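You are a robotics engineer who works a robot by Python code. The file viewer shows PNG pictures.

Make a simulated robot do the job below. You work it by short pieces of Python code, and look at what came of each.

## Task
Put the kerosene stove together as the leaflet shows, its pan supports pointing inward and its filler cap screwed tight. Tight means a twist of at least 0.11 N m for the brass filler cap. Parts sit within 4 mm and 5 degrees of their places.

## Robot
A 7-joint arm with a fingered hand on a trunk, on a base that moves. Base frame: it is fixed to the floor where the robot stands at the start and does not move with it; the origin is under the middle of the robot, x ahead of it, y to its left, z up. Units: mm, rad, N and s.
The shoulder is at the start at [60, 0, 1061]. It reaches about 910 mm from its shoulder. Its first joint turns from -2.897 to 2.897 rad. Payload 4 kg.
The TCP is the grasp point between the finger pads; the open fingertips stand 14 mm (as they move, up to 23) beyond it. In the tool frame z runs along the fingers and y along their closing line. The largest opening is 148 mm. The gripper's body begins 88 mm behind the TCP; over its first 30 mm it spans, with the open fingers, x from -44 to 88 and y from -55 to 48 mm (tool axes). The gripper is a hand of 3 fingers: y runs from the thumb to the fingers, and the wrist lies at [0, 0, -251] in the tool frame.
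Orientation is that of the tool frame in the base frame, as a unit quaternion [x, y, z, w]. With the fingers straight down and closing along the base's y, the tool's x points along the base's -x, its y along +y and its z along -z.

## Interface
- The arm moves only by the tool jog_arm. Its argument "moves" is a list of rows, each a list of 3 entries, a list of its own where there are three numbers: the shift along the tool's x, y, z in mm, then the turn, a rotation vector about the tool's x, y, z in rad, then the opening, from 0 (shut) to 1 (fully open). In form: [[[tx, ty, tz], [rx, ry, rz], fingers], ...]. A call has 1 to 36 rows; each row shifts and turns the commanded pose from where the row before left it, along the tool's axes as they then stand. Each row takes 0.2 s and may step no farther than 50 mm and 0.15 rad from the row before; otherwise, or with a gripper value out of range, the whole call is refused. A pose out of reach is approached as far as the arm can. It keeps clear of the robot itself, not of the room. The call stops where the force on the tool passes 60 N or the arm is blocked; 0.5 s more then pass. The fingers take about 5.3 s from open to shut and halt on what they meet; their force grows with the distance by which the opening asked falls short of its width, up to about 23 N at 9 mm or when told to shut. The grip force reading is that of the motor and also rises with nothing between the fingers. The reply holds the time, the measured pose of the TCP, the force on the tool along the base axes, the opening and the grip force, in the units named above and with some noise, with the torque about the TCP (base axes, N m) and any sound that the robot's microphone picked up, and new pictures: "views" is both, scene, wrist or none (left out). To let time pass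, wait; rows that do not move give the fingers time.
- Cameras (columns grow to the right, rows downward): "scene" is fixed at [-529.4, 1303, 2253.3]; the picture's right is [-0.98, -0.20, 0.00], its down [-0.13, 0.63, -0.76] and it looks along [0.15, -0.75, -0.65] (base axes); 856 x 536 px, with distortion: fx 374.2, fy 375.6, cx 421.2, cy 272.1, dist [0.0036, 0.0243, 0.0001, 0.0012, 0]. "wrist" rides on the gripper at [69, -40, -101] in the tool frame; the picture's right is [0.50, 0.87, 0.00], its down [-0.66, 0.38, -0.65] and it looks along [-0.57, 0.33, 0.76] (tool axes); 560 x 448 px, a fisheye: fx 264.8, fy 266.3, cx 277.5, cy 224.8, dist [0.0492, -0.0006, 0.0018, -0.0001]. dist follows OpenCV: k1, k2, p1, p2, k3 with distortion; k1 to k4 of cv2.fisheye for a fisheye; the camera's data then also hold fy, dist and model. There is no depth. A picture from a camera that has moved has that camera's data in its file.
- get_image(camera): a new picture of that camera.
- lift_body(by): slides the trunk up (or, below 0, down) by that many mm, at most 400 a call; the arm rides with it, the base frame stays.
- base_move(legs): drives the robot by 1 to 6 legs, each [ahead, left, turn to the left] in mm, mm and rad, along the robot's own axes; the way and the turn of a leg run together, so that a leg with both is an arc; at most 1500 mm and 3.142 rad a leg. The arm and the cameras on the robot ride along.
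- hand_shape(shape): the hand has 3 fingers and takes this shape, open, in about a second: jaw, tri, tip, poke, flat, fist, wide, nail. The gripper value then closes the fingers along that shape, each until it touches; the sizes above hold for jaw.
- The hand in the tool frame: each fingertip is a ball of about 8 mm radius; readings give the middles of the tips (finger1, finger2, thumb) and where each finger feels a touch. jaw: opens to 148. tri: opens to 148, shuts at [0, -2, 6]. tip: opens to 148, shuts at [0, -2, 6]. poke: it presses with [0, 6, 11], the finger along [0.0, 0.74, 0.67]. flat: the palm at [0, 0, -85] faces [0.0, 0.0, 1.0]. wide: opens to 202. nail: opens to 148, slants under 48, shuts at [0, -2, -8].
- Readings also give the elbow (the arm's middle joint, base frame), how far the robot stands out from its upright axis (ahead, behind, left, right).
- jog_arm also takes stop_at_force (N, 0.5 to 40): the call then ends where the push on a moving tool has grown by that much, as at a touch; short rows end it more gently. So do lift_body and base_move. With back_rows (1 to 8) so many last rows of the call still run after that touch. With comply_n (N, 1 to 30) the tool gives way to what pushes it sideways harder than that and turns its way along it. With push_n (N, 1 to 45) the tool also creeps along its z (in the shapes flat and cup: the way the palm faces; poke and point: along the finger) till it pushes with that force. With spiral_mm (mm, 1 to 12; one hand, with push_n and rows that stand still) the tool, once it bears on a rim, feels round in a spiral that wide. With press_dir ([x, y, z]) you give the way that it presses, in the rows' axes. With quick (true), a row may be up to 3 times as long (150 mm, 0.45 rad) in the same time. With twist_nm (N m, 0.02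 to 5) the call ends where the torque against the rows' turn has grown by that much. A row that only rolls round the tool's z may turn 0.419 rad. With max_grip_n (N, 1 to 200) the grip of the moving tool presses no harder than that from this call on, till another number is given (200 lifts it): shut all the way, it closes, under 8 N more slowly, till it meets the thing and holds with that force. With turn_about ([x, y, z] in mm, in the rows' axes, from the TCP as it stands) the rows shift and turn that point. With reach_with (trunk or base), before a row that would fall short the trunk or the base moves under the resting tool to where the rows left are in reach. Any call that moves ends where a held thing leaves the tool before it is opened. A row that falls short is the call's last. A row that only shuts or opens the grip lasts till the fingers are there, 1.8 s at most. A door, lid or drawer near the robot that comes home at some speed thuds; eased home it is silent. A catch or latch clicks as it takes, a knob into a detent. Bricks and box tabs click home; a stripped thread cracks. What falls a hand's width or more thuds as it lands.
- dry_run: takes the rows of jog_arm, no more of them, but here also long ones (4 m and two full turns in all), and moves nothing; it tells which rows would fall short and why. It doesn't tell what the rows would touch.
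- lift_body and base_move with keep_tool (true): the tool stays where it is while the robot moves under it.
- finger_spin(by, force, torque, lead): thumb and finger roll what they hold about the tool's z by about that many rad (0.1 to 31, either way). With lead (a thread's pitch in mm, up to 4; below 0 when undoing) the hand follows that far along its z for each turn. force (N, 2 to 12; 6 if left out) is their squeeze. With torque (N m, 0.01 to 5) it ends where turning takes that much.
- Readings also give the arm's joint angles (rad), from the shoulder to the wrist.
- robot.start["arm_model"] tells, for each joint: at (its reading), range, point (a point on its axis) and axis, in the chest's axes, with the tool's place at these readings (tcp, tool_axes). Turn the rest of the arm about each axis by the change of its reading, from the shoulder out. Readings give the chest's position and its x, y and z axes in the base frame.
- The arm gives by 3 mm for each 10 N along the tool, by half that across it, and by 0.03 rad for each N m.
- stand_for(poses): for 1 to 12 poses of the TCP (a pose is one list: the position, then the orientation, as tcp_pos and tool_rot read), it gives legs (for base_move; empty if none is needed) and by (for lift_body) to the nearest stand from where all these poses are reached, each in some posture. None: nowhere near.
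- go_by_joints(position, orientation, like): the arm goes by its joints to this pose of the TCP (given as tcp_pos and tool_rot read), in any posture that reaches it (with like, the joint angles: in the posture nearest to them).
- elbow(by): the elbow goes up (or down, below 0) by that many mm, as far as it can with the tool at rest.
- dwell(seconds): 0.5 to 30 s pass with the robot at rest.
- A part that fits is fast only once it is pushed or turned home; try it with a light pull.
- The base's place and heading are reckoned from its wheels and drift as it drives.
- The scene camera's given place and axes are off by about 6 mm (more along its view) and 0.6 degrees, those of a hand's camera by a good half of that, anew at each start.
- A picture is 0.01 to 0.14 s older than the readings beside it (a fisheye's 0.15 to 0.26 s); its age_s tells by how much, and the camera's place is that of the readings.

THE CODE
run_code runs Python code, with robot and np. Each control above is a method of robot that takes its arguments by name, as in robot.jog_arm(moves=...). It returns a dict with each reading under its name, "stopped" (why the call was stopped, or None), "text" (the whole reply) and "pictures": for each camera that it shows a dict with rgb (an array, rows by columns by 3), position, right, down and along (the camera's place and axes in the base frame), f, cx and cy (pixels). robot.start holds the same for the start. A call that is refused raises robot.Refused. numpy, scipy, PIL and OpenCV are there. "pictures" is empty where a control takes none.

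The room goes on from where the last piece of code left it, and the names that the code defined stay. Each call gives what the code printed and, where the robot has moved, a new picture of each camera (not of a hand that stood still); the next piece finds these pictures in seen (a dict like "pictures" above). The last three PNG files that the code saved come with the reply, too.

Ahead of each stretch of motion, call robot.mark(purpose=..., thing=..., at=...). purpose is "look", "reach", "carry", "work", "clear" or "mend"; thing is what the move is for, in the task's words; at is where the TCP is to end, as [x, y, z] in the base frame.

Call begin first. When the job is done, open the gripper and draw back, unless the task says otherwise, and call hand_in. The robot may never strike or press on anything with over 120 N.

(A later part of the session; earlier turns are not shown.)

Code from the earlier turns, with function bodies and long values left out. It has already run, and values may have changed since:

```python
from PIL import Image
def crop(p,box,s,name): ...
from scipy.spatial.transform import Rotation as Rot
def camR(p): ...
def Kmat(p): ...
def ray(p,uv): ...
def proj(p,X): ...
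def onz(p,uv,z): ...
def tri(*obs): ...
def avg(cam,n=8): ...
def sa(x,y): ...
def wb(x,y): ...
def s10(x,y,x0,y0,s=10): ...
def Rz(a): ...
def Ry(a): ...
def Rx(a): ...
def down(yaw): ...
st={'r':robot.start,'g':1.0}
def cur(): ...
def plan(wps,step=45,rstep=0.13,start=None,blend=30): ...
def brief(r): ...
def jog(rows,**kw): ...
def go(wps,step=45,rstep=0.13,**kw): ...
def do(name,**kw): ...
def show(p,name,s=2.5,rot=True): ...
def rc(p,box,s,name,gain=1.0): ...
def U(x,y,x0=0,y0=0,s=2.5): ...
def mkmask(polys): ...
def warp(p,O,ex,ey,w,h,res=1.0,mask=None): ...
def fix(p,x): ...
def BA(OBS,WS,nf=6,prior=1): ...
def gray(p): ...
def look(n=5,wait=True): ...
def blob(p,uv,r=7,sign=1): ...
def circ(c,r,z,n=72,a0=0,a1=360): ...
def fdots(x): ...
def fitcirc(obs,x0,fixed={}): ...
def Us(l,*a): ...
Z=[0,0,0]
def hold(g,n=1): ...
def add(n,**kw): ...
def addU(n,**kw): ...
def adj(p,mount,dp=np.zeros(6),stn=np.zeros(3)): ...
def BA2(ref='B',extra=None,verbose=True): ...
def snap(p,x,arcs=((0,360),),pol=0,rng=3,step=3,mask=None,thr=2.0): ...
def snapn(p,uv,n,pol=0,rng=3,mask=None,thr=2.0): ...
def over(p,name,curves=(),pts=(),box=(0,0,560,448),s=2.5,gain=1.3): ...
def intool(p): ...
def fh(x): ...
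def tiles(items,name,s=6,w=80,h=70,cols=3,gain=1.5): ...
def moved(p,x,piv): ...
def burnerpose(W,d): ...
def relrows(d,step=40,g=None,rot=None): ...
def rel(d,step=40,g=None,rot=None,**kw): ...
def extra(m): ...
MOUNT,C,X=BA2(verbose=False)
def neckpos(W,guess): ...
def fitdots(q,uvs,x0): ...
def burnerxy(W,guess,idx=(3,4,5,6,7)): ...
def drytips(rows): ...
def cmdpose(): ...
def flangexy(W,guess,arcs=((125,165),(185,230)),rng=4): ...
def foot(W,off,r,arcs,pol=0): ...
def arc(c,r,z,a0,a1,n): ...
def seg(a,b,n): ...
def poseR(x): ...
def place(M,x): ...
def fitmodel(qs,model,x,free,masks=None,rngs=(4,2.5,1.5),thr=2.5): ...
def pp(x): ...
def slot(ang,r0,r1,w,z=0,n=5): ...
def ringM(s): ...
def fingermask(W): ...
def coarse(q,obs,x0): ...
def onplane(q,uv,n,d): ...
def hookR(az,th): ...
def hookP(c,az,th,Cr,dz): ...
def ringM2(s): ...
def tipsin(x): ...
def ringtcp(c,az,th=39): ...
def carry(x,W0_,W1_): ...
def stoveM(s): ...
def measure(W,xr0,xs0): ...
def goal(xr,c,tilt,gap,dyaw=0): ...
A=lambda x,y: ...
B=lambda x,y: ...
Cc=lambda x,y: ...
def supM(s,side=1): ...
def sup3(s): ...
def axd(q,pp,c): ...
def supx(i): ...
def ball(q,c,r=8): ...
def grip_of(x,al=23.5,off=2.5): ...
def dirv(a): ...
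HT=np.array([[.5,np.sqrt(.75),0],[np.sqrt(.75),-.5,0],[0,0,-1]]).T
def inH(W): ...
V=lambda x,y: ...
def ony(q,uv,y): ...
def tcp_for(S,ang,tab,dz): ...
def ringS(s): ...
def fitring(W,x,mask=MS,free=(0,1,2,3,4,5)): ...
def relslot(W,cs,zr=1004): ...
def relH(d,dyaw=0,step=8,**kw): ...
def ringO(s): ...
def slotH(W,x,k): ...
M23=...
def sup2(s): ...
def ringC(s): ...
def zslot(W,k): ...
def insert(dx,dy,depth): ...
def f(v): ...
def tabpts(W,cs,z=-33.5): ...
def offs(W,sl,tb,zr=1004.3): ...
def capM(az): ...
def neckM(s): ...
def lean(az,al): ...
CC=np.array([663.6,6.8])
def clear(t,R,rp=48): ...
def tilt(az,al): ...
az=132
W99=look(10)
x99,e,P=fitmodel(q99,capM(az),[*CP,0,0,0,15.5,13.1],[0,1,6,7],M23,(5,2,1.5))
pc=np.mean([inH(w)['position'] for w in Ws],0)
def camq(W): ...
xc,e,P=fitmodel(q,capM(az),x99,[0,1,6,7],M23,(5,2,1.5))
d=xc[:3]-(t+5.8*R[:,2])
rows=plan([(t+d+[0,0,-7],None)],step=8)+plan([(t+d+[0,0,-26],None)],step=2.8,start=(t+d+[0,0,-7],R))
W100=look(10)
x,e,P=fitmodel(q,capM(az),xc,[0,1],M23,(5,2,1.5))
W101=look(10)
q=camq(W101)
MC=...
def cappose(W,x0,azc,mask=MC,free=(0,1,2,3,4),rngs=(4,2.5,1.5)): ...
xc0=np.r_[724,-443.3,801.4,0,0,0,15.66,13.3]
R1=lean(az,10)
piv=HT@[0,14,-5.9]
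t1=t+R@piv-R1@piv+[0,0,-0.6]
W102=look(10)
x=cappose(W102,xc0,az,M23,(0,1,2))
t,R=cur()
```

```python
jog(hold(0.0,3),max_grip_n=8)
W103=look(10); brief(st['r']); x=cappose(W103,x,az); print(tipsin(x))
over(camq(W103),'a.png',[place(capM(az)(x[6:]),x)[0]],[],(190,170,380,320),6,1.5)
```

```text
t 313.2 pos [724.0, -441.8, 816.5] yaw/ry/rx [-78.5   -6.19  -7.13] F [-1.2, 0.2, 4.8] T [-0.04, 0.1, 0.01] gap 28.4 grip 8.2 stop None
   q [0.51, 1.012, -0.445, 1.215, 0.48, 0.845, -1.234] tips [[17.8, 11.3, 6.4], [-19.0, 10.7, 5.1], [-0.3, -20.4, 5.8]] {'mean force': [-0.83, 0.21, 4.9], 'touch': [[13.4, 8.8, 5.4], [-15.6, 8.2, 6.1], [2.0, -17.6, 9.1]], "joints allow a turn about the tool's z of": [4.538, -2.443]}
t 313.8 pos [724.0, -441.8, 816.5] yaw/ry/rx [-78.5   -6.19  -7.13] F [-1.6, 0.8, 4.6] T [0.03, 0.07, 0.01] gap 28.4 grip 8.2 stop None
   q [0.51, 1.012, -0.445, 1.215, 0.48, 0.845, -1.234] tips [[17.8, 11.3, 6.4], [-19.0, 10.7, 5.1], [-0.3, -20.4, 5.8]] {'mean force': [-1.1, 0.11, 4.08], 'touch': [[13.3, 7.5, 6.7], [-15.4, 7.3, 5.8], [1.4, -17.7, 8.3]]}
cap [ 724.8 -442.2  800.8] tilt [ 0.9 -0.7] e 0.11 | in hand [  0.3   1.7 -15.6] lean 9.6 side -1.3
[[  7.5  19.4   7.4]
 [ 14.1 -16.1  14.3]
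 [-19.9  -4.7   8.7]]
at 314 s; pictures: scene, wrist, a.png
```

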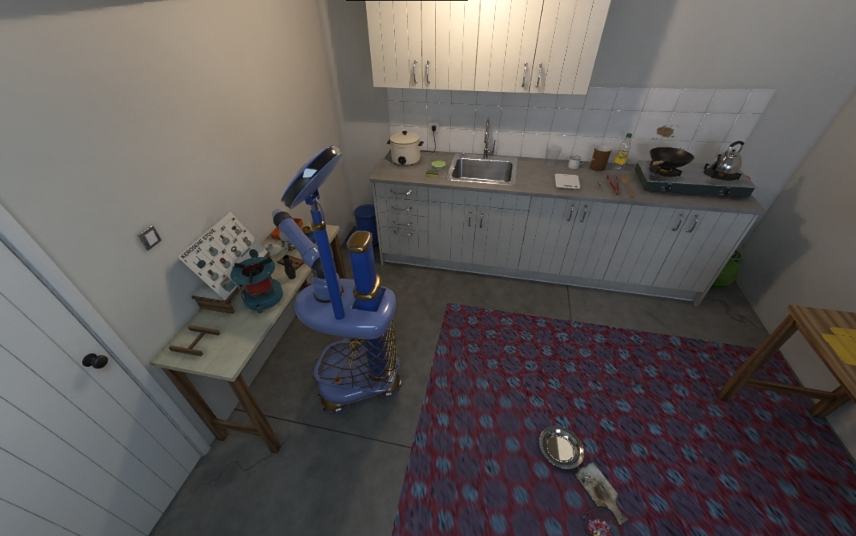

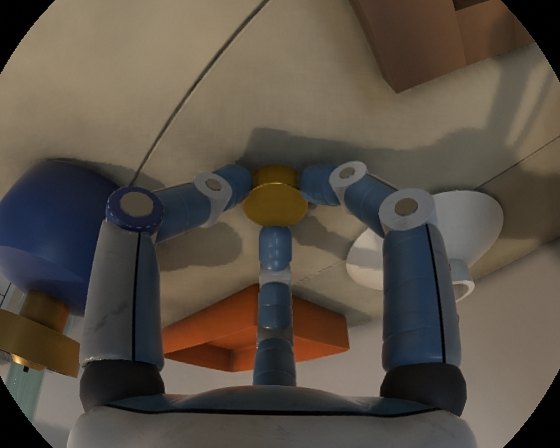

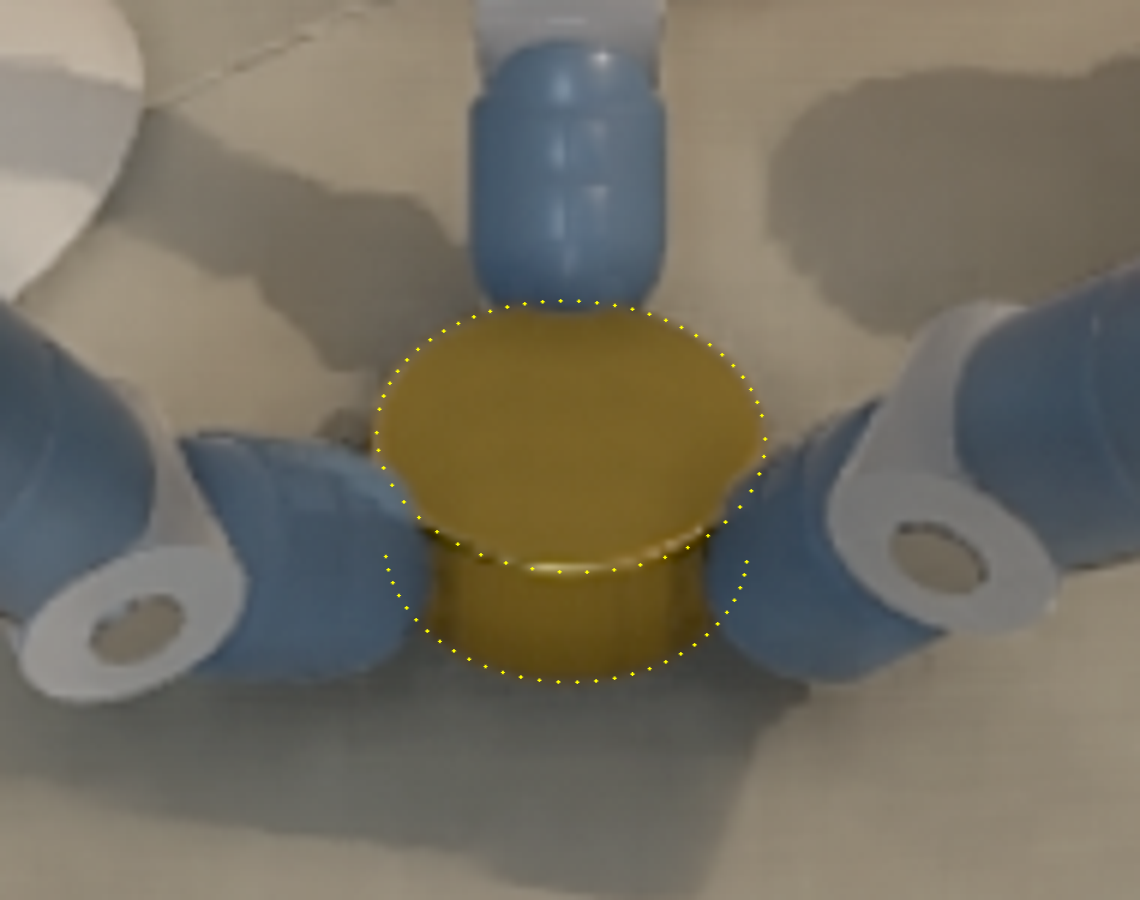

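```python
robot.mark(purpose='carry',thing='brass filler cap',at=[606.5,133,877])
t0,R=cur(); rel([0,0,18],step=5)
W104=look(10); brief(st['r']); x0=x.copy(); x0[:3]+=cur()[0]-t0; x=cappose(W104,x0,az); print(tipsin(x)); x104=x
over(camq(W104),'a.png',[place(capM(az)(x[6:]),x)[0]],[],(190,170,380,320),6,1.5)
```

```text
t 314.9 pos [723.9, -441.8, 833.2] yaw/ry/rx [-78.5   -6.35  -7.11] F [-0.4, -0.1, 0.5] T [0.01, -0.01, -0.01] gap 28.4 grip 6.1 stop None
   q [0.506, 0.983, -0.45, 1.22, 0.469, 0.867, -1.229] tips [[19.2, 10.9, 5.5], [-19.0, 10.7, 5.1], [-0.3, -20.4, 5.8]] {'touch': [[14.1, 8.2, 6.7], [-14.0, 7.5, 7.0], [0.4, -16.1, 6.4]], "joints allow a turn about the tool's z of": [4.538, -2.443]}
t 315.4 pos [723.9, -441.8, 833.1] yaw/ry/rx [-78.5   -6.35  -7.11] F [0.2, -1.0, 0.0] T [-0.02, -0.02, 0.02] gap 28.4 grip 5.4 stop None
   q [0.506, 0.983, -0.45, 1.22, 0.469, 0.869, -1.229] tips [[19.2, 10.9, 5.5], [-19.0, 10.7, 5.1], [-0.3, -20.4, 5.8]] {'mean force': [0.02, 0.05, 0.45], 'touch': [[13.7, 7.7, 6.0], [-14.0, 8.1, 7.8], [0.2, -16.7, 6.3]]}
cap [ 724.7 -442.   816.8] tilt [1.7 0.3] e 0.12 | in hand [  0.5   2.1 -16.2] lean 11.0 side -0.9
[[  6.6  20.7   8.5]
 [ 13.9 -16.2  15.5]
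 [-20.   -4.9   9. ]]
at 315 s; pictures: scene, wrist, a.png
```

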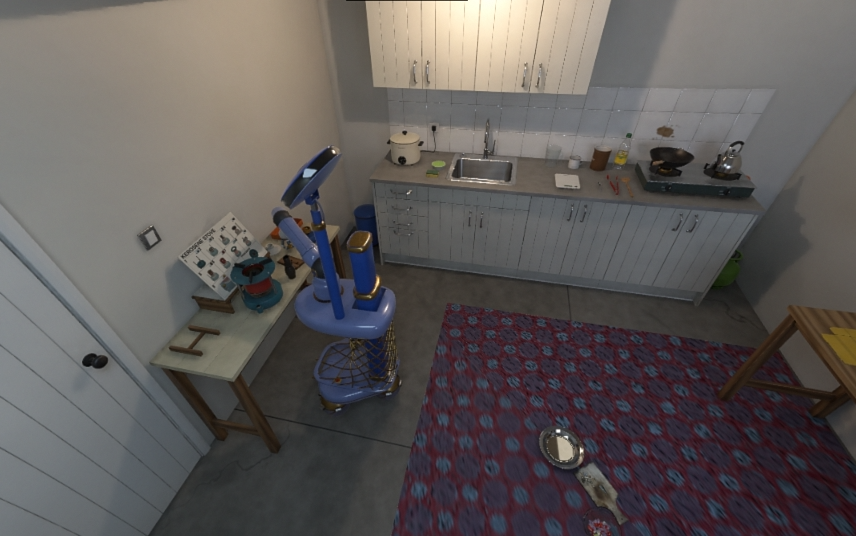

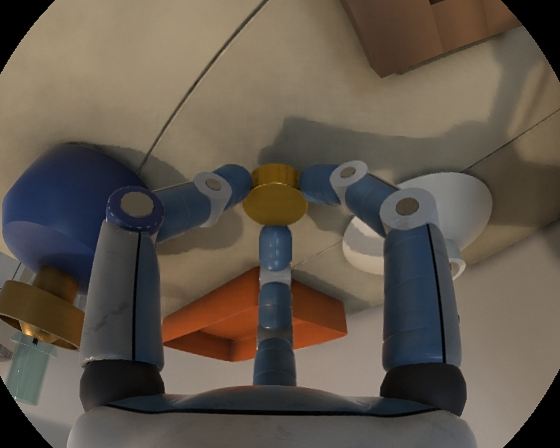

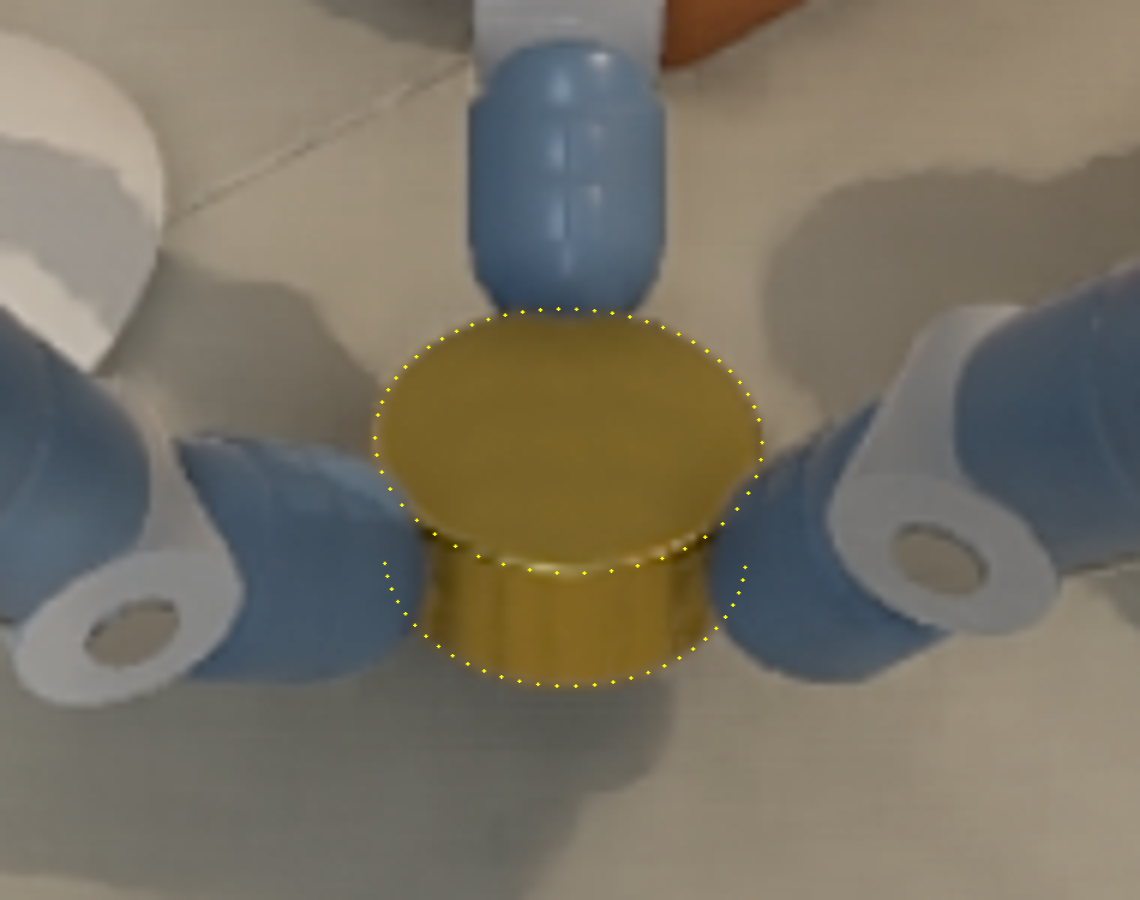

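```python
W=look(6,wait=False); x=cappose(W,x104,az)
OUT=114.3; NK=np.array([607.3,131.5,869.]); Rn=lean(OUT,14)
def clear2(t,R):
    P=np.vstack([circ(CC,112.3,1000,240),circ(CC,112.3,1004.3,240)]+[np.r_[CC,1030]+r*dirv(a) for a in (114.5,234.5,354.5) for r in range(43,108,4)]+[circ((593,-184),18,950,20)]); L=(P-t)@R
    d=1e9
    for a in np.radians([30,150,270]):
        J=np.array([[r*np.cos(a),r*np.sin(a),z] for r,z in ((35,-88),(52,-45),(40,-15),(22,6),(0,12))])
        for i in range(4):
            for u in np.linspace(0,1,5): d=min(d,np.linalg.norm(L-(J[i]+(J[i+1]-J[i])*u),axis=1).min()-11)
    cam=np.linalg.norm(L-[72,-42,-105],axis=1).min()-25
    return round(min(d,clear(t,R),cam),1)
def along(rows):
    t,R=cur(); out=[]
    for s,r,g in rows: t=t+R@s; R=R@Rot.from_rotvec(r).as_matrix(); out.append((t,R))
    return out
o=dirv(OUT); N0=np.r_[NK[:2],0]
rows=plan([((718,-425,930),None),((680,-290,1045),lean(126,11)),((625,-90,1082),lean(120,13)),((590,120,1078),Rn),(N0+68*o+[0,0,1035],Rn),(N0+68*o+[0,0,945],Rn),(N0+52*o+[0,0,908],Rn),(N0+36*o+[0,0,896],Rn)],step=30)
print(len(rows),[float(clear2(*p)) for p in along(rows)]); dr=robot.dry_run(moves=rows)['text']; print(dr)
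if dr.startswith('every') and min(clear2(*p) for p in along(rows))>15:
    jog(rows); W105=look(10); brief(st['r']); show(W105,'a.png')
```

```text
cap [ 724.7 -442.   816.7] tilt [1.8 0.3] e 0.11 | in hand [  0.5   2.1 -16.2] lean 11.1 side -0.9
32 [146.5, 144.0, 146.5, 140.2, 131.2, 127.6, 129.8, 137.4, 133.1, 120.7, 106.2, 90.0, 73.5, 58.6, 51.5, 40.3, 32.3, 28.6, 33.0, 42.6, 36.6, 32.7, 30.8, 36.6, 34.2, 45.0, 56.7, 50.4, 44.8, 40.3, 36.9, 33.0]
every row is in reach
fingertips at the last pose, as now bent (base frame): [[606.0, 181.0, 887.0], [602.0, 144.0, 896.0], [572.0, 165.0, 887.0]]
t 322.4 pos [592.4, 163.8, 896.4] yaw/ry/rx [-96.35  -5.67 -12.69] F [-0.4, 0.2, -1.0] T [0.01, -0.01, 0.01] gap 26.8 grip 7.6 stop None
   q [-0.749, 0.33, -0.101, 2.124, -0.295, 0.768, 0.974] tips [[16.0, 9.7, 4.4], [-18.8, 9.6, 4.6], [-0.1, -20.0, 4.7]] {'touch': [[11.6, 7.4, 6.7], [-16.9, 9.5, 14.2], [-0.7, -13.9, 7.5]], "joints allow a turn about the tool's z of": [3.316, -4.712]}
t 322.9 pos [592.4, 164.1, 896.6] yaw/ry/rx [-96.35  -5.67 -12.69] F [-1.2, 0.6, 0.0] T [-0.02, 0.0, 0.0] gap 27.9 grip 7.9 stop None
   q [-0.749, 0.328, -0.101, 2.124, -0.295, 0.768, 0.974] tips [[16.0, 9.7, 4.4], [-18.8, 9.6, 4.6], [0.2, -18.5, 4.8]] {'mean force': [-0.13, -0.23, -0.14], 'touch': [[10.5, 8.6, 7.2], [-17.5, 8.4, 14.3], [-0.7, -13.7, 5.6]]}
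at 323 s; pictures: scene, wrist, a.png
```

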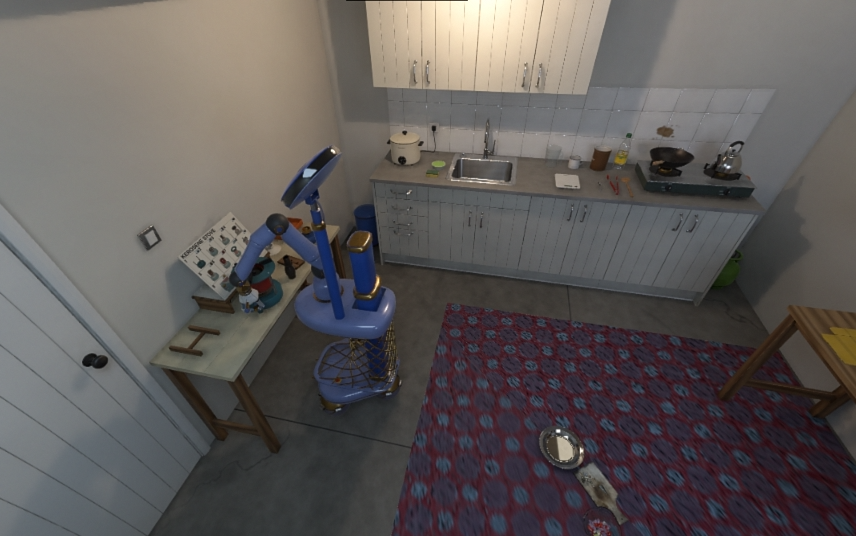

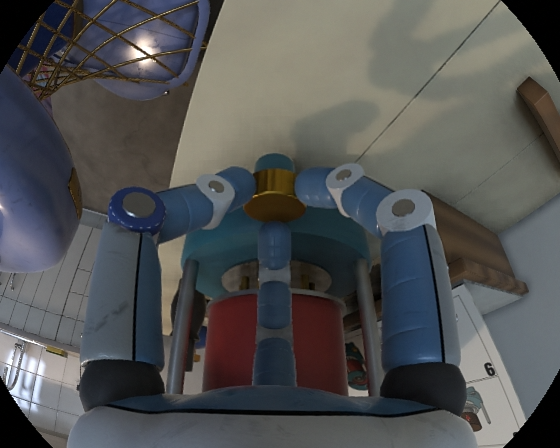

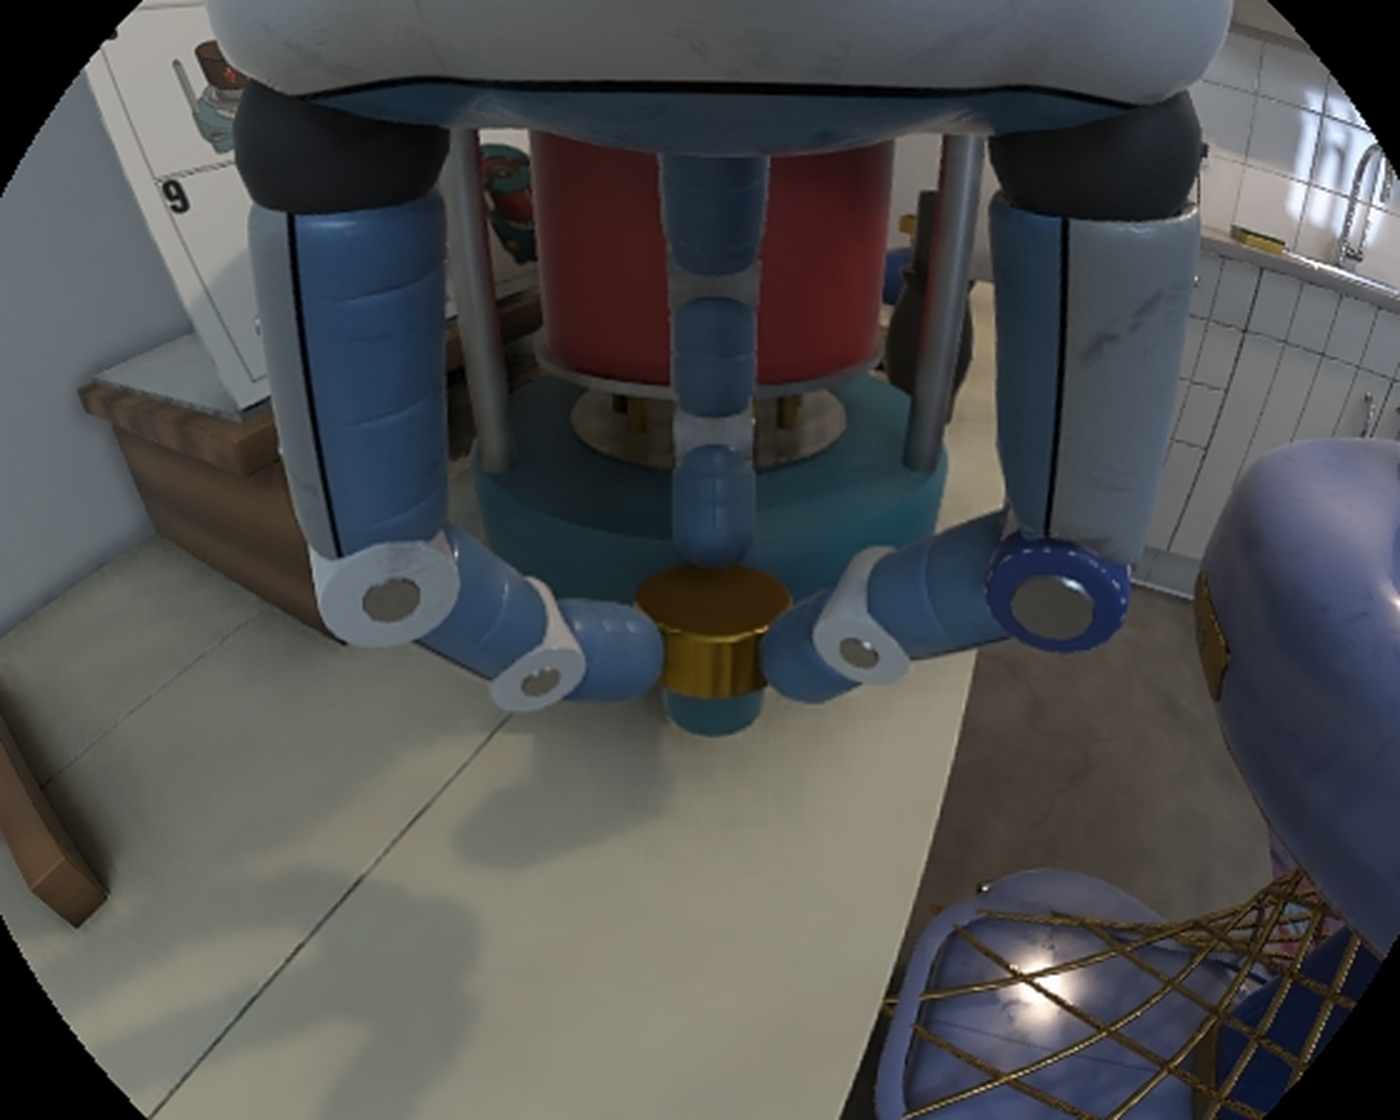

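```python
t,R=cur(); x0=np.r_[t+R@HT@[0,3,-18],np.radians(-10)*dirv(OUT+90)[:2],0,15.66,13.3]
MC2=mkmask([[(200,0),(235,200),(300,630),(380,660),(485,690),(500,715),(620,708),(666,675),(666,625),(630,595),(545,580),(450,520),(455,150)],[(200,0),(1240,0),(1240,170),(200,170)],
 [(985,150),(1005,510),(900,540),(855,545),(832,585),(790,600),(757,640),(762,685),(810,712),(920,695),(950,668),(1030,655),(1130,660),(1175,570),(1215,200)],[(655,150),(772,150),(760,545),(740,572),(688,572),(666,545)]])
x105=cappose(W105,x0,OUT,MC2,rngs=(6,4,2.5,1.5)); print(tipsin(x105))
q=camq(W105)
def postM(a,side,cam):
    c=94.3*dirv(a); v=c[:2]-cam; n=np.array([-v[1],v[0],0])/np.linalg.norm(v); return lambda rp:seg(c+side*rp*n+[0,0,-20],c+side*rp*n+[0,0,110],12)
def lowM(q,c0):
    cam=q['position'][:2]-c0; A=np.degrees(np.arctan2(cam[1],cam[0])); PM=[postM(a,s,cam) for a in (54.5,174.5) for s in (1,-1)]
    def m(s):
        return np.vstack([f(s[0]) for f in PM]+[arc((0,0),s[1],0,A-50,A+50,40),arc(s[2]*dirv(114.5)[:2],s[3],-59,A-70,A+70,20)])
    return m
m=lowM(q,CC); xs,e,P=fitmodel(q,m,[663.6,7,860,0,0,0,5.5,103,137,17],[0,1,2,5,6,9],MC2,(5,3,1.5)); print(xs.round(2),np.degrees(xs[5]),e)
nk=xs[:3]+poseR(xs)@(137*dirv(114.5)); print(nk)
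over(q,'a.png',[place(capM(OUT)(x105[6:]),x105)[0],place(m(xs[6:]),xs)[0],circ(nk,11,869,24)],[],(170,50,410,320),4.5,1.8)
```

```text
cap [594.  161.  878.6] tilt [8.9 2.8] e 0.1 | in hand [  0.1   0.9 -18.3] lean 23.1 side -1.1
[[  9.7  18.5   9.3]
 [  5.3 -13.9  21.3]
 [-19.9   5.5   9.4]]
[662.33   6.58 861.7    0.     0.    -0.05   7.16 103.   137.    17.  ] -3.0908918459268597 0.20644631234118083
[612.32  134.126 861.7  ]
at 323 s; pictures: a.png
```

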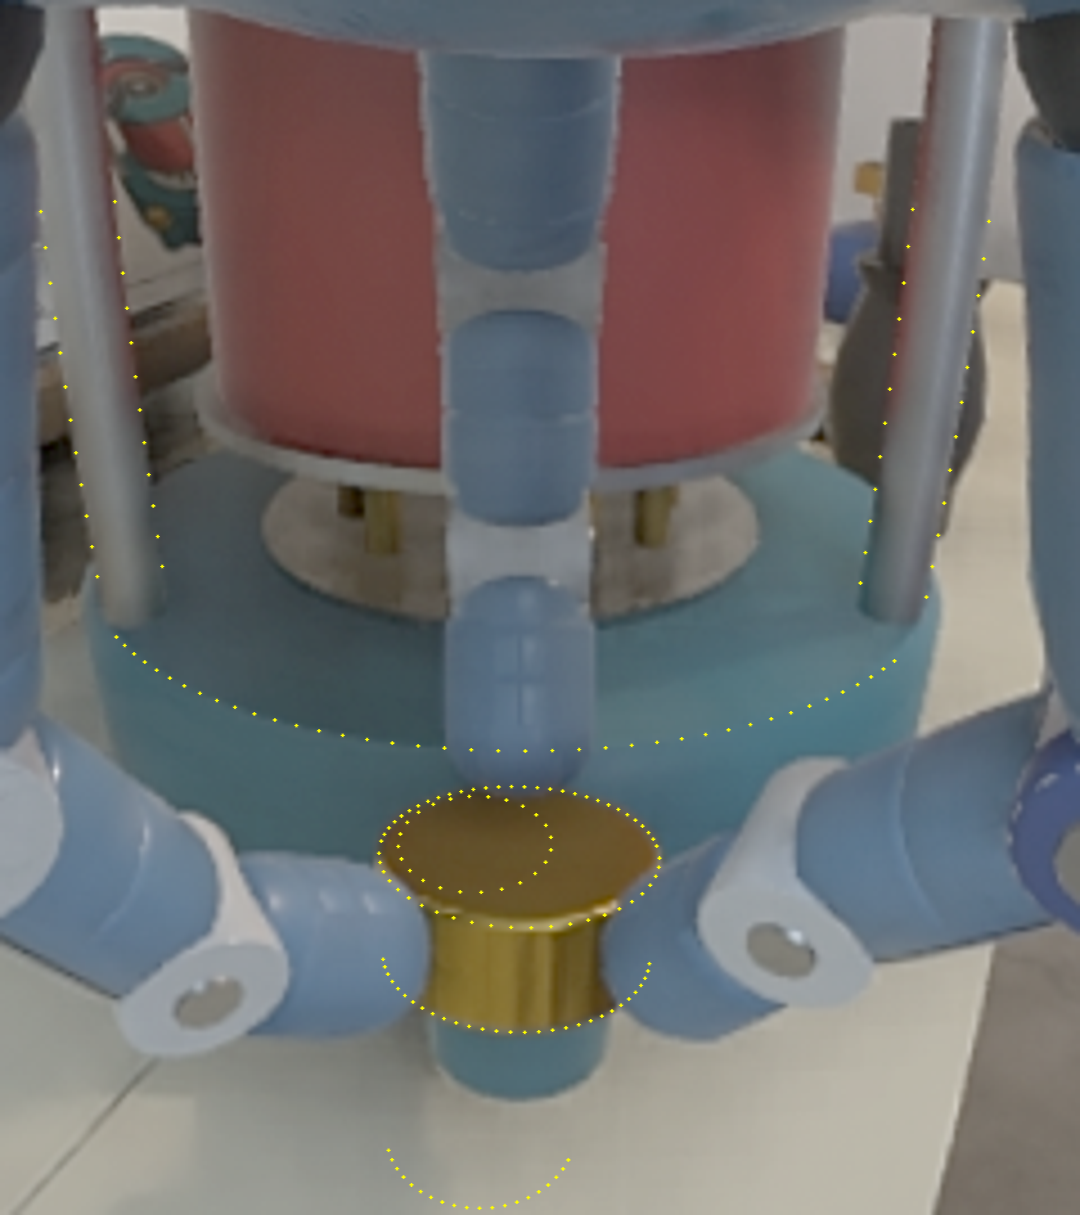

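```python
def lowM(q,c0):
    cam=q['position'][:2]-c0; A=np.degrees(np.arctan2(cam[1],cam[0])); PM=[postM(a,s,cam) for a in (54.5,174.5) for s in (1,-1)]
    def m(s):
        return np.vstack([f(s[0]) for f in PM]+[arc((0,0),s[1],0,A-50,A+50,40),arc(s[2]*dirv(114.5)[:2],s[3],s[4],A-80,A+80,40)])
    return m
m=lowM(q,CC); xs,e,P=fitmodel(q,m,[662.5,6.6,861,0,0,0,7,103,137,15,-33],[0,1,2,5,6,9,10],MC2,(5,3,1.5)); print(xs.round(2),np.degrees(xs[5]),e)
nk=xs[:3]+poseR(xs)@(137*dirv(114.5)); print(nk)
over(q,'b.png',[place(m(xs[6:]),xs)[0],circ(nk,11,869,24)],[],(170,50,410,320),3,1.8)
if np.hypot(*(nk[:2]-NK[:2]))<4:
    t,R=cur(); oc=R.T@(x105[:3]-t); R1=lean(OUT,22.5); t1=np.r_[nk[:2],877]-R1@oc; print(t1,clear2(t1,R1))
    go([(t1,R1)],step=7,rstep=0.04)
    W106=look(10); brief(st['r']); t2,R2=cur()
    n=R2@R.T@poseR(x105)[:,2]; x0=np.r_[t2+R2@oc,-n[1],n[0],0,15.66,13.3]; x106=cappose(W106,x0,OUT,MC2)
    rc(W106,(235,205,335,345),8,'a.png',1.8)
```

```text
[663.38   6.71 861.99   0.     0.     0.     7.13 103.   137.    14.53 -33.33] 0.164153460009591 0.1813242584399411
[606.209 131.211 861.986]
[603.544 136.753 894.265] 19.0
t 324.9 pos [604.8, 137.3, 892.7] yaw/ry/rx [-97.4   -9.13 -20.98] F [1.2, -0.5, -0.2] T [0.0, 0.03, 0.03] gap 27.9 grip 7.6 stop None
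   q [-0.827, 0.368, -0.168, 2.131, -0.463, 0.801, 1.119] tips [[16.0, 9.7, 4.4], [-18.8, 9.6, 4.6], [0.2, -18.5, 4.8]] {'touch': [[10.6, 8.1, 7.4], [-17.5, 9.0, 13.3], [-1.0, -13.6, 5.7]], "joints allow a turn about the tool's z of": [3.316, -4.712]}
t 325.4 pos [604.7, 137.3, 892.9] yaw/ry/rx [-97.4   -9.13 -20.98] F [-0.6, -0.1, 0.0] T [0.04, 0.01, 0.01] gap 27.9 grip 7.7 stop None
   q [-0.827, 0.368, -0.168, 2.131, -0.463, 0.801, 1.119] tips [[17.3, 10.1, 4.9], [-18.8, 9.6, 4.6], [0.2, -18.5, 4.8]] {'mean force': [-0.09, -0.33, -0.3], 'touch': [[12.4, 7.8, 5.4], [-16.3, 8.5, 13.9], [-0.7, -14.0, 6.2]]}
cap [606.7 133.3 876.6] tilt [2.7 0.9] e 0.23 | in hand [  0.2   2.2 -16.8] lean 25.6 side -0.3
at 325 s; pictures: scene, wrist, b.png, a.png
```

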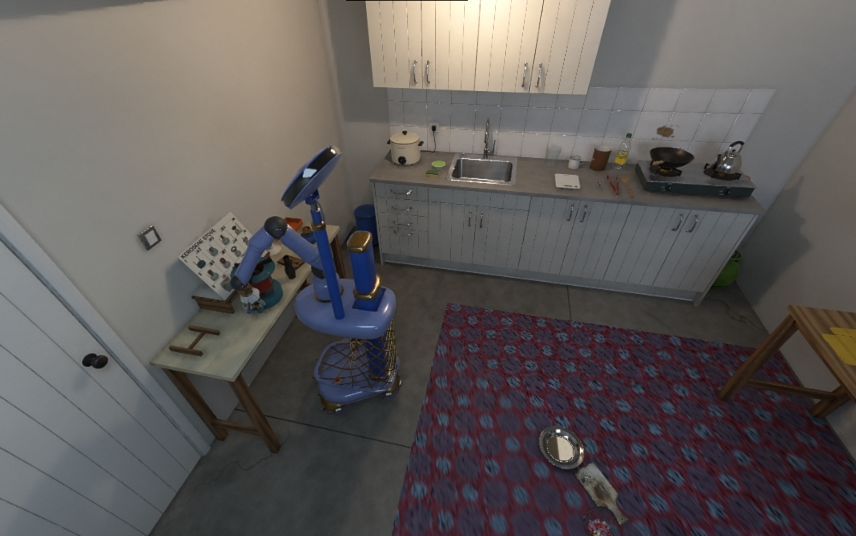

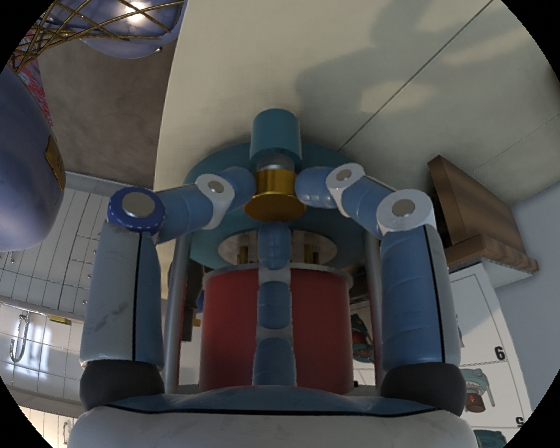

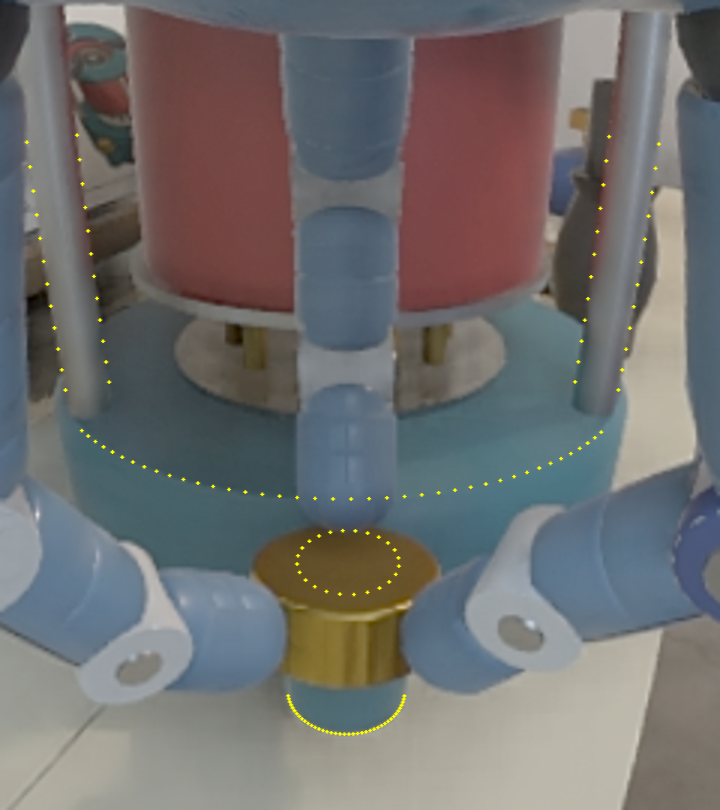

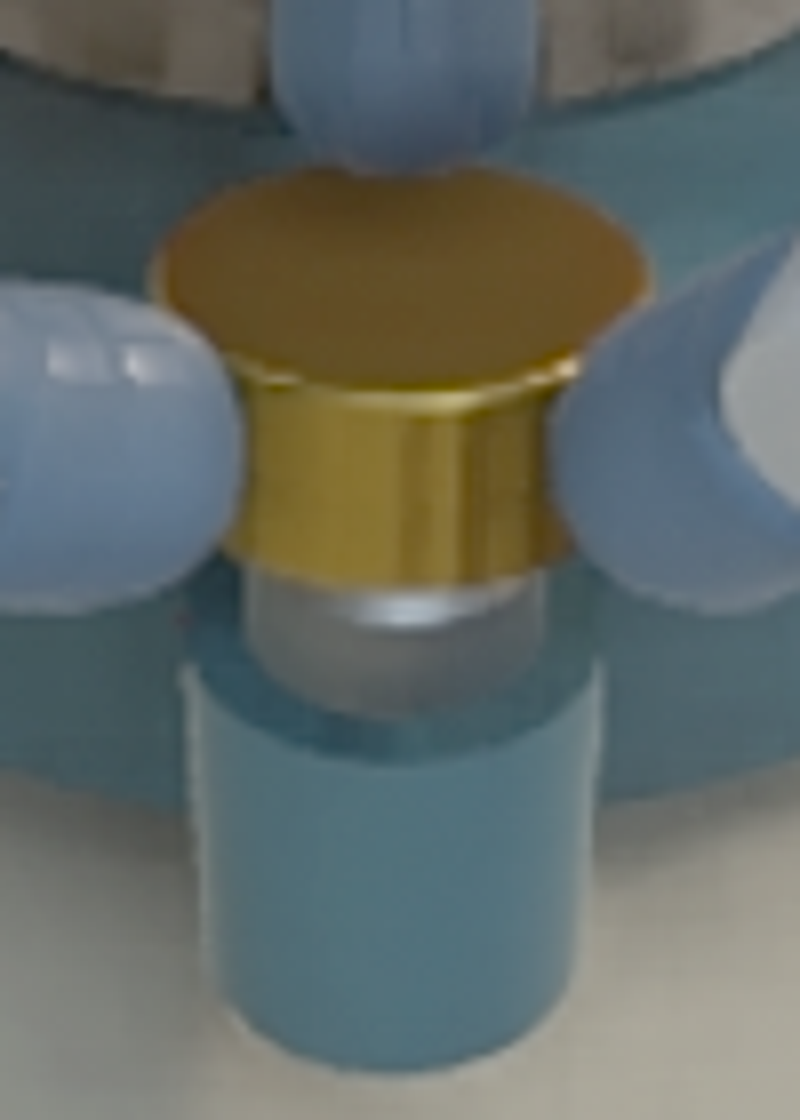

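```python
q=camq(W106)
def lowM2(q,c0):
    cam=q['position'][:2]-c0; A=np.degrees(np.arctan2(cam[1],cam[0])); PM=[postM(a,s,cam) for a in (54.5,174.5) for s in (1,-1)]
    def m(s):
        c=s[2]*dirv(114.5)[:2]; v=cam-c; B=np.degrees(np.arctan2(v[1],v[0]))
        return np.vstack([f(s[0]) for f in PM]+[arc((0,0),s[1],0,A-50,A+50,40),arc(c,s[3],s[4],B-80,B+80,30),arc(c,s[3],s[5],B-85,B+85,30),arc(c,s[6],s[5],B-80,B+80,20),arc((0,0),s[1],s[7],A-45,A-14,15),arc((0,0),s[1],s[7],A+14,A+45,15)])
    return m
m=lowM2(q,CC); xs2,e,P=fitmodel(q,m,[663.4,6.7,862,0,0,0,7.1,103,137,14.5,-33.3,-4,10.5,-61],[0,1,2,5,9,10,11,12,13],MC2,(4,3,1.5)); print(xs2.round(2),np.degrees(xs2[5]),e)
nk=xs2[:3]+poseR(xs2)@(137*dirv(114.5)); print(nk)
over(q,'a.png',[place(m(xs2[6:]),xs2)[0],circ(nk,10,869,24),place(capM(OUT)(x106[6:]),x106)[0]],[],(170,100,410,350),4.5,1.8)
# spout radius from top views
for n in (22,36,44,94):
    W=globals()['W%d'%n]; qq=fix(W,MOUNT); c=onz(qq,blob(W,proj(qq,[[606.5,132,869]])[0],11,-1),869)
    x,e2,P=fitmodel(qq,lambda s:arc((0,0),s[0],0,20,220,40),[c[0],c[1],858,0,0,0,15],[0,1,6],None,(2,1.5)); print(n,c.round(1),x.round(2))
ims=[]
for W in (W105,W106): rc(W,(245,215,325,290),7,'b.png',1.8); ims.append(np.array(Image.open('b.png')))
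Image.fromarray(np.hstack(ims)).save('b.png')
```

```text
[665.     6.79 859.7    0.     0.     0.     7.1  103.   137.    14.57 -31.32   0.74  14.55 -61.98] 0.2480724556748266 0.1815907539722475
[607.645 131.206 859.699]
22 [607.9 134.6 869. ] [607.57 134.71 858.     0.     0.     0.    15.63]
36 [607.9 133.8 869. ] [607.42 134.26 858.     0.     0.     0.    15.5 ]
44 [605.4 134.1 869. ] [605.39 134.68 858.     0.     0.     0.    15.22]
94 [612.3 126.1 869. ] [613.12 124.18 858.     0.     0.     0.    17.27]
at 325 s; pictures: a.png, b.png
```

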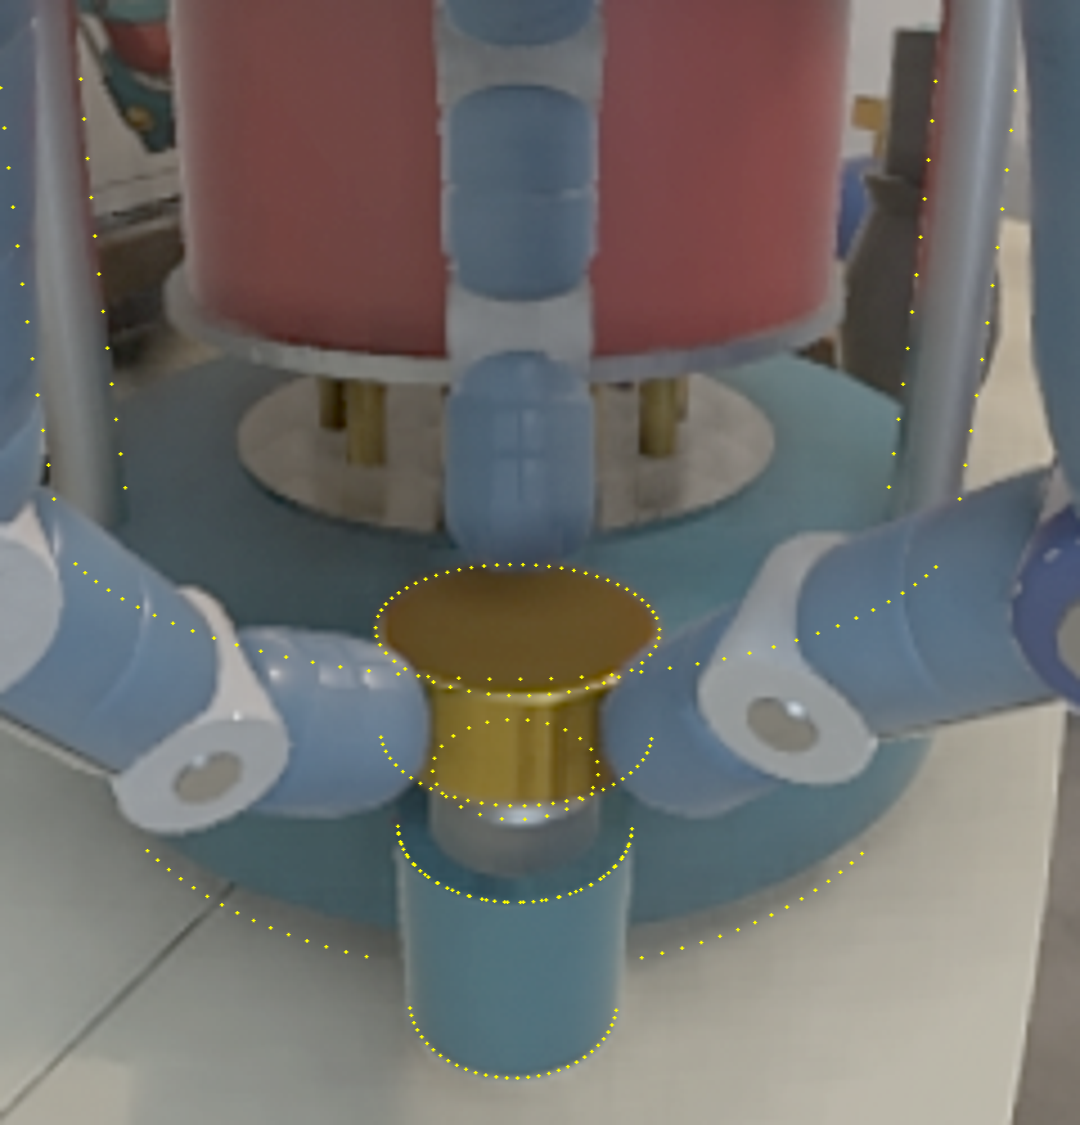

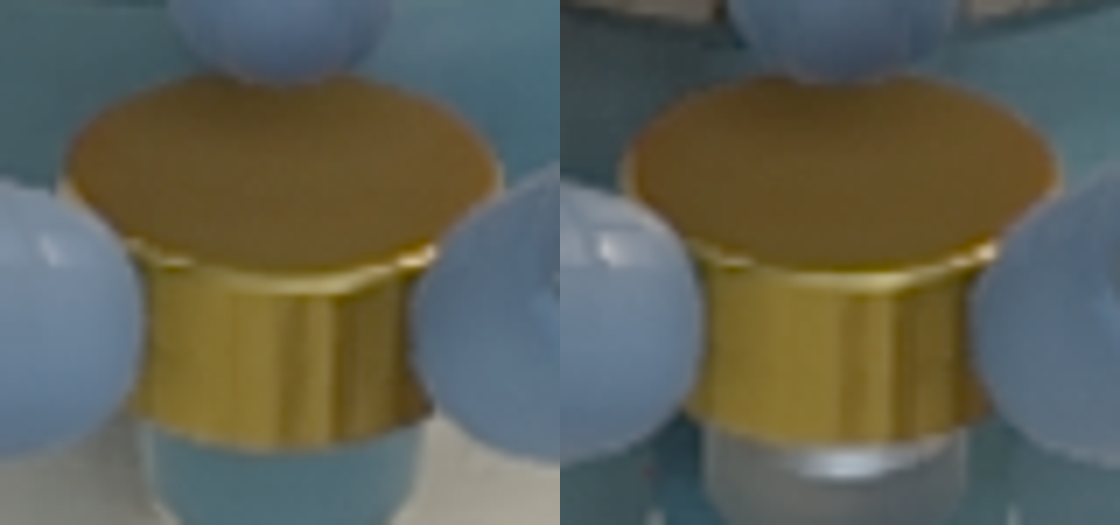

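```python
t,R=cur(); oc=HT@[0.15,1.3,-17.9]; print(t+R@oc)
NK=np.array([607.8,130.8,869]); R1=lean(OUT,24); t1=np.r_[NK[:2],870.8]-R1@oc; print(t1-t)
go([(t1,R1)],step=2,stop_at_force=4.5)
def neckcap(W,azc=OUT,mask=MC2):
    q=camq(W); m=lowM2(q,CC); x0=xs2.copy(); x0[12]=10.3; x0[13]=-55
    xs,e,P=fitmodel(q,m,x0,[0,1,2,5],mask,(5,3,1.5)); nk=xs[:3]+poseR(xs)@(137*dirv(114.5)); print('stove',xs[:3].round(1),np.degrees(xs[5]).round(2),'neck',nk.round(1),round(e,2)); return nk
W107=look(10); brief(st['r']); nk=neckcap(W107); t,R=cur(); d=t+R@oc-nk; print('cap-neck out,side,z',(d@dirv(OUT)).round(1),(d@dirv(OUT-90)).round(1),d[2].round(1))
rc(W107,(235,205,335,345),8,'a.png',1.8)
```

```text
[607.183 132.128 875.894]
[ 0.456 -1.009 -5.219]
t 326.3 pos [605.0, 137.2, 888.4] yaw/ry/rx [-97.64  -9.45 -21.94] F [-0.2, 0.4, -1.3] T [0.03, -0.02, 0.01] gap 27.9 grip 8.1 stop None
   q [-0.84, 0.387, -0.171, 2.128, -0.476, 0.803, 1.14] tips [[17.3, 10.1, 4.9], [-18.8, 9.6, 4.6], [0.2, -18.5, 4.8]] {'touch': [[11.8, 7.3, 5.5], [-16.4, 9.1, 13.9], [-1.3, -14.3, 6.2]], "joints allow a turn about the tool's z of": [3.316, -4.712]}
t 326.8 pos [605.0, 137.0, 888.2] yaw/ry/rx [-97.5   -9.56 -22.02] F [-1.2, -0.7, -0.6] T [0.0, 0.01, -0.02] gap 27.9 grip 7.7 stop None
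   q [-0.84, 0.387, -0.171, 2.128, -0.476, 0.803, 1.14] tips [[17.3, 10.1, 4.9], [-18.8, 9.6, 4.6], [0.2, -18.5, 4.8]] {'mean force': [0.07, -0.09, -0.3], 'touch': [[12.8, 7.4, 6.6], [-16.1, 9.2, 13.5], [-1.1, -14.4, 5.5]]}
stove [665.1   6.5 859.6] 0.23 neck [607.8 131.  859.6] 0.19
cap-neck out,side,z 0.6 0.0 11.8
at 327 s; pictures: scene, wrist, a.png
```

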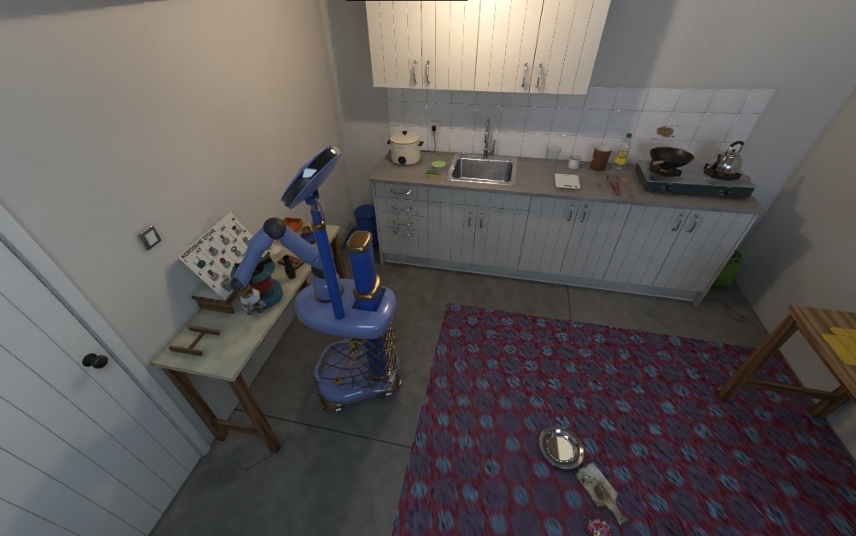

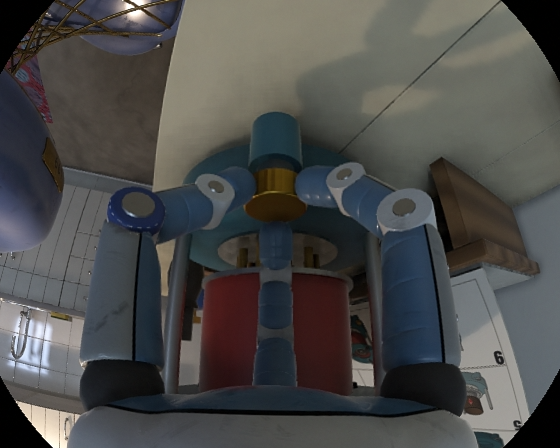

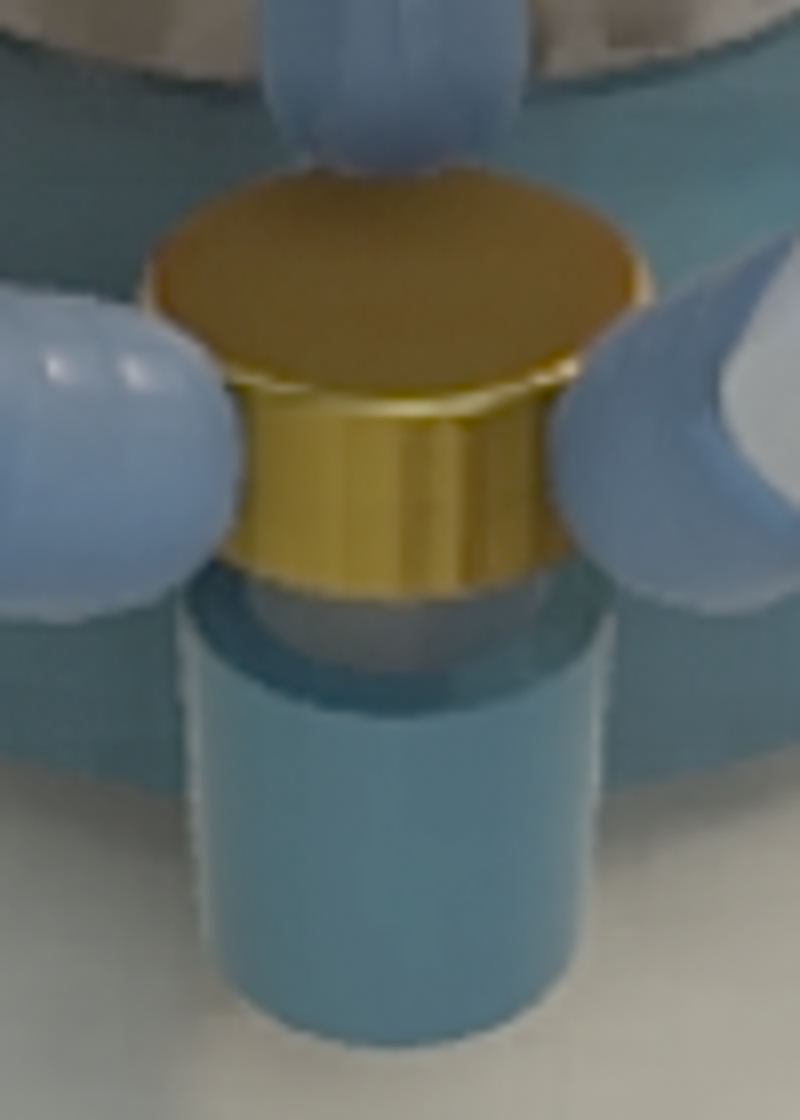

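```python
rel(-0.5*dirv(OUT)+[0,0,-11],step=1.4,stop_at_force=4)
W108=look(10); brief(st['r']); nk=neckcap(W108); t,R=cur(); d=t+R@oc-nk; print('cap-neck out,side,z',(d@dirv(OUT)).round(1),(d@dirv(OUT-90)).round(1),d[2].round(1))
x108=cappose(W108,np.r_[t+R@oc,0,0,0,15.66,13.3],OUT,MC2)
rc(W108,(235,205,335,345),8,'a.png',1.8)
```

```text
t 328.6 pos [604.8, 136.6, 881.6] yaw/ry/rx [-97.5   -9.56 -22.02] F [0.5, -0.5, 0.9] T [-0.04, -0.03, 0.01] gap 28.9 grip 8.1 stop stopped in row 6: the force on the tool changed by as much as was asked; the commanded pose now lies on the row's line, as far along as the tool got
   q [-0.84, 0.403, -0.173, 2.131, -0.482, 0.785, 1.15] tips [[17.4, 10.9, 5.1], [-18.8, 9.6, 4.6], [0.2, -18.5, 4.8]] {'touch': [[10.8, 7.9, 6.3], [-17.2, 9.3, 12.3], [-1.1, -14.3, 5.6]], "joints allow a turn about the tool's z of": [3.316, -4.538], 'stopped in row 6': "the force on the tool changed by as much as was asked; the commanded pose now lies on the row's line, as far along as the tool got"}
t 329.1 pos [604.7, 136.7, 881.7] yaw/ry/rx [-97.5   -9.56 -22.02] F [0.6, -0.1, 1.7] T [-0.05, 0.0, -0.02] gap 28.5 grip 7.8 stop None
   q [-0.84, 0.403, -0.173, 2.131, -0.482, 0.785, 1.15] tips [[17.4, 10.9, 5.1], [-18.8, 9.6, 4.6], [0.2, -18.5, 4.8]] {'mean force': [1.02, -0.31, 0.76], 'touch': [[10.5, 7.9, 6.2], [-17.3, 9.5, 12.7], [-1.3, -13.8, 6.0]]}
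stove [664.9   6.4 859.5] 0.15 neck [607.7 130.9 859.5] 0.21
cap-neck out,side,z 0.4 -0.2 5.3
cap [606.5 133.6 866.4] tilt [2.4 0. ] e 0.27 | in hand [  0.3   2.9 -15.5] lean 26.1 side -1.0
at 329 s; pictures: scene, wrist, a.png
```

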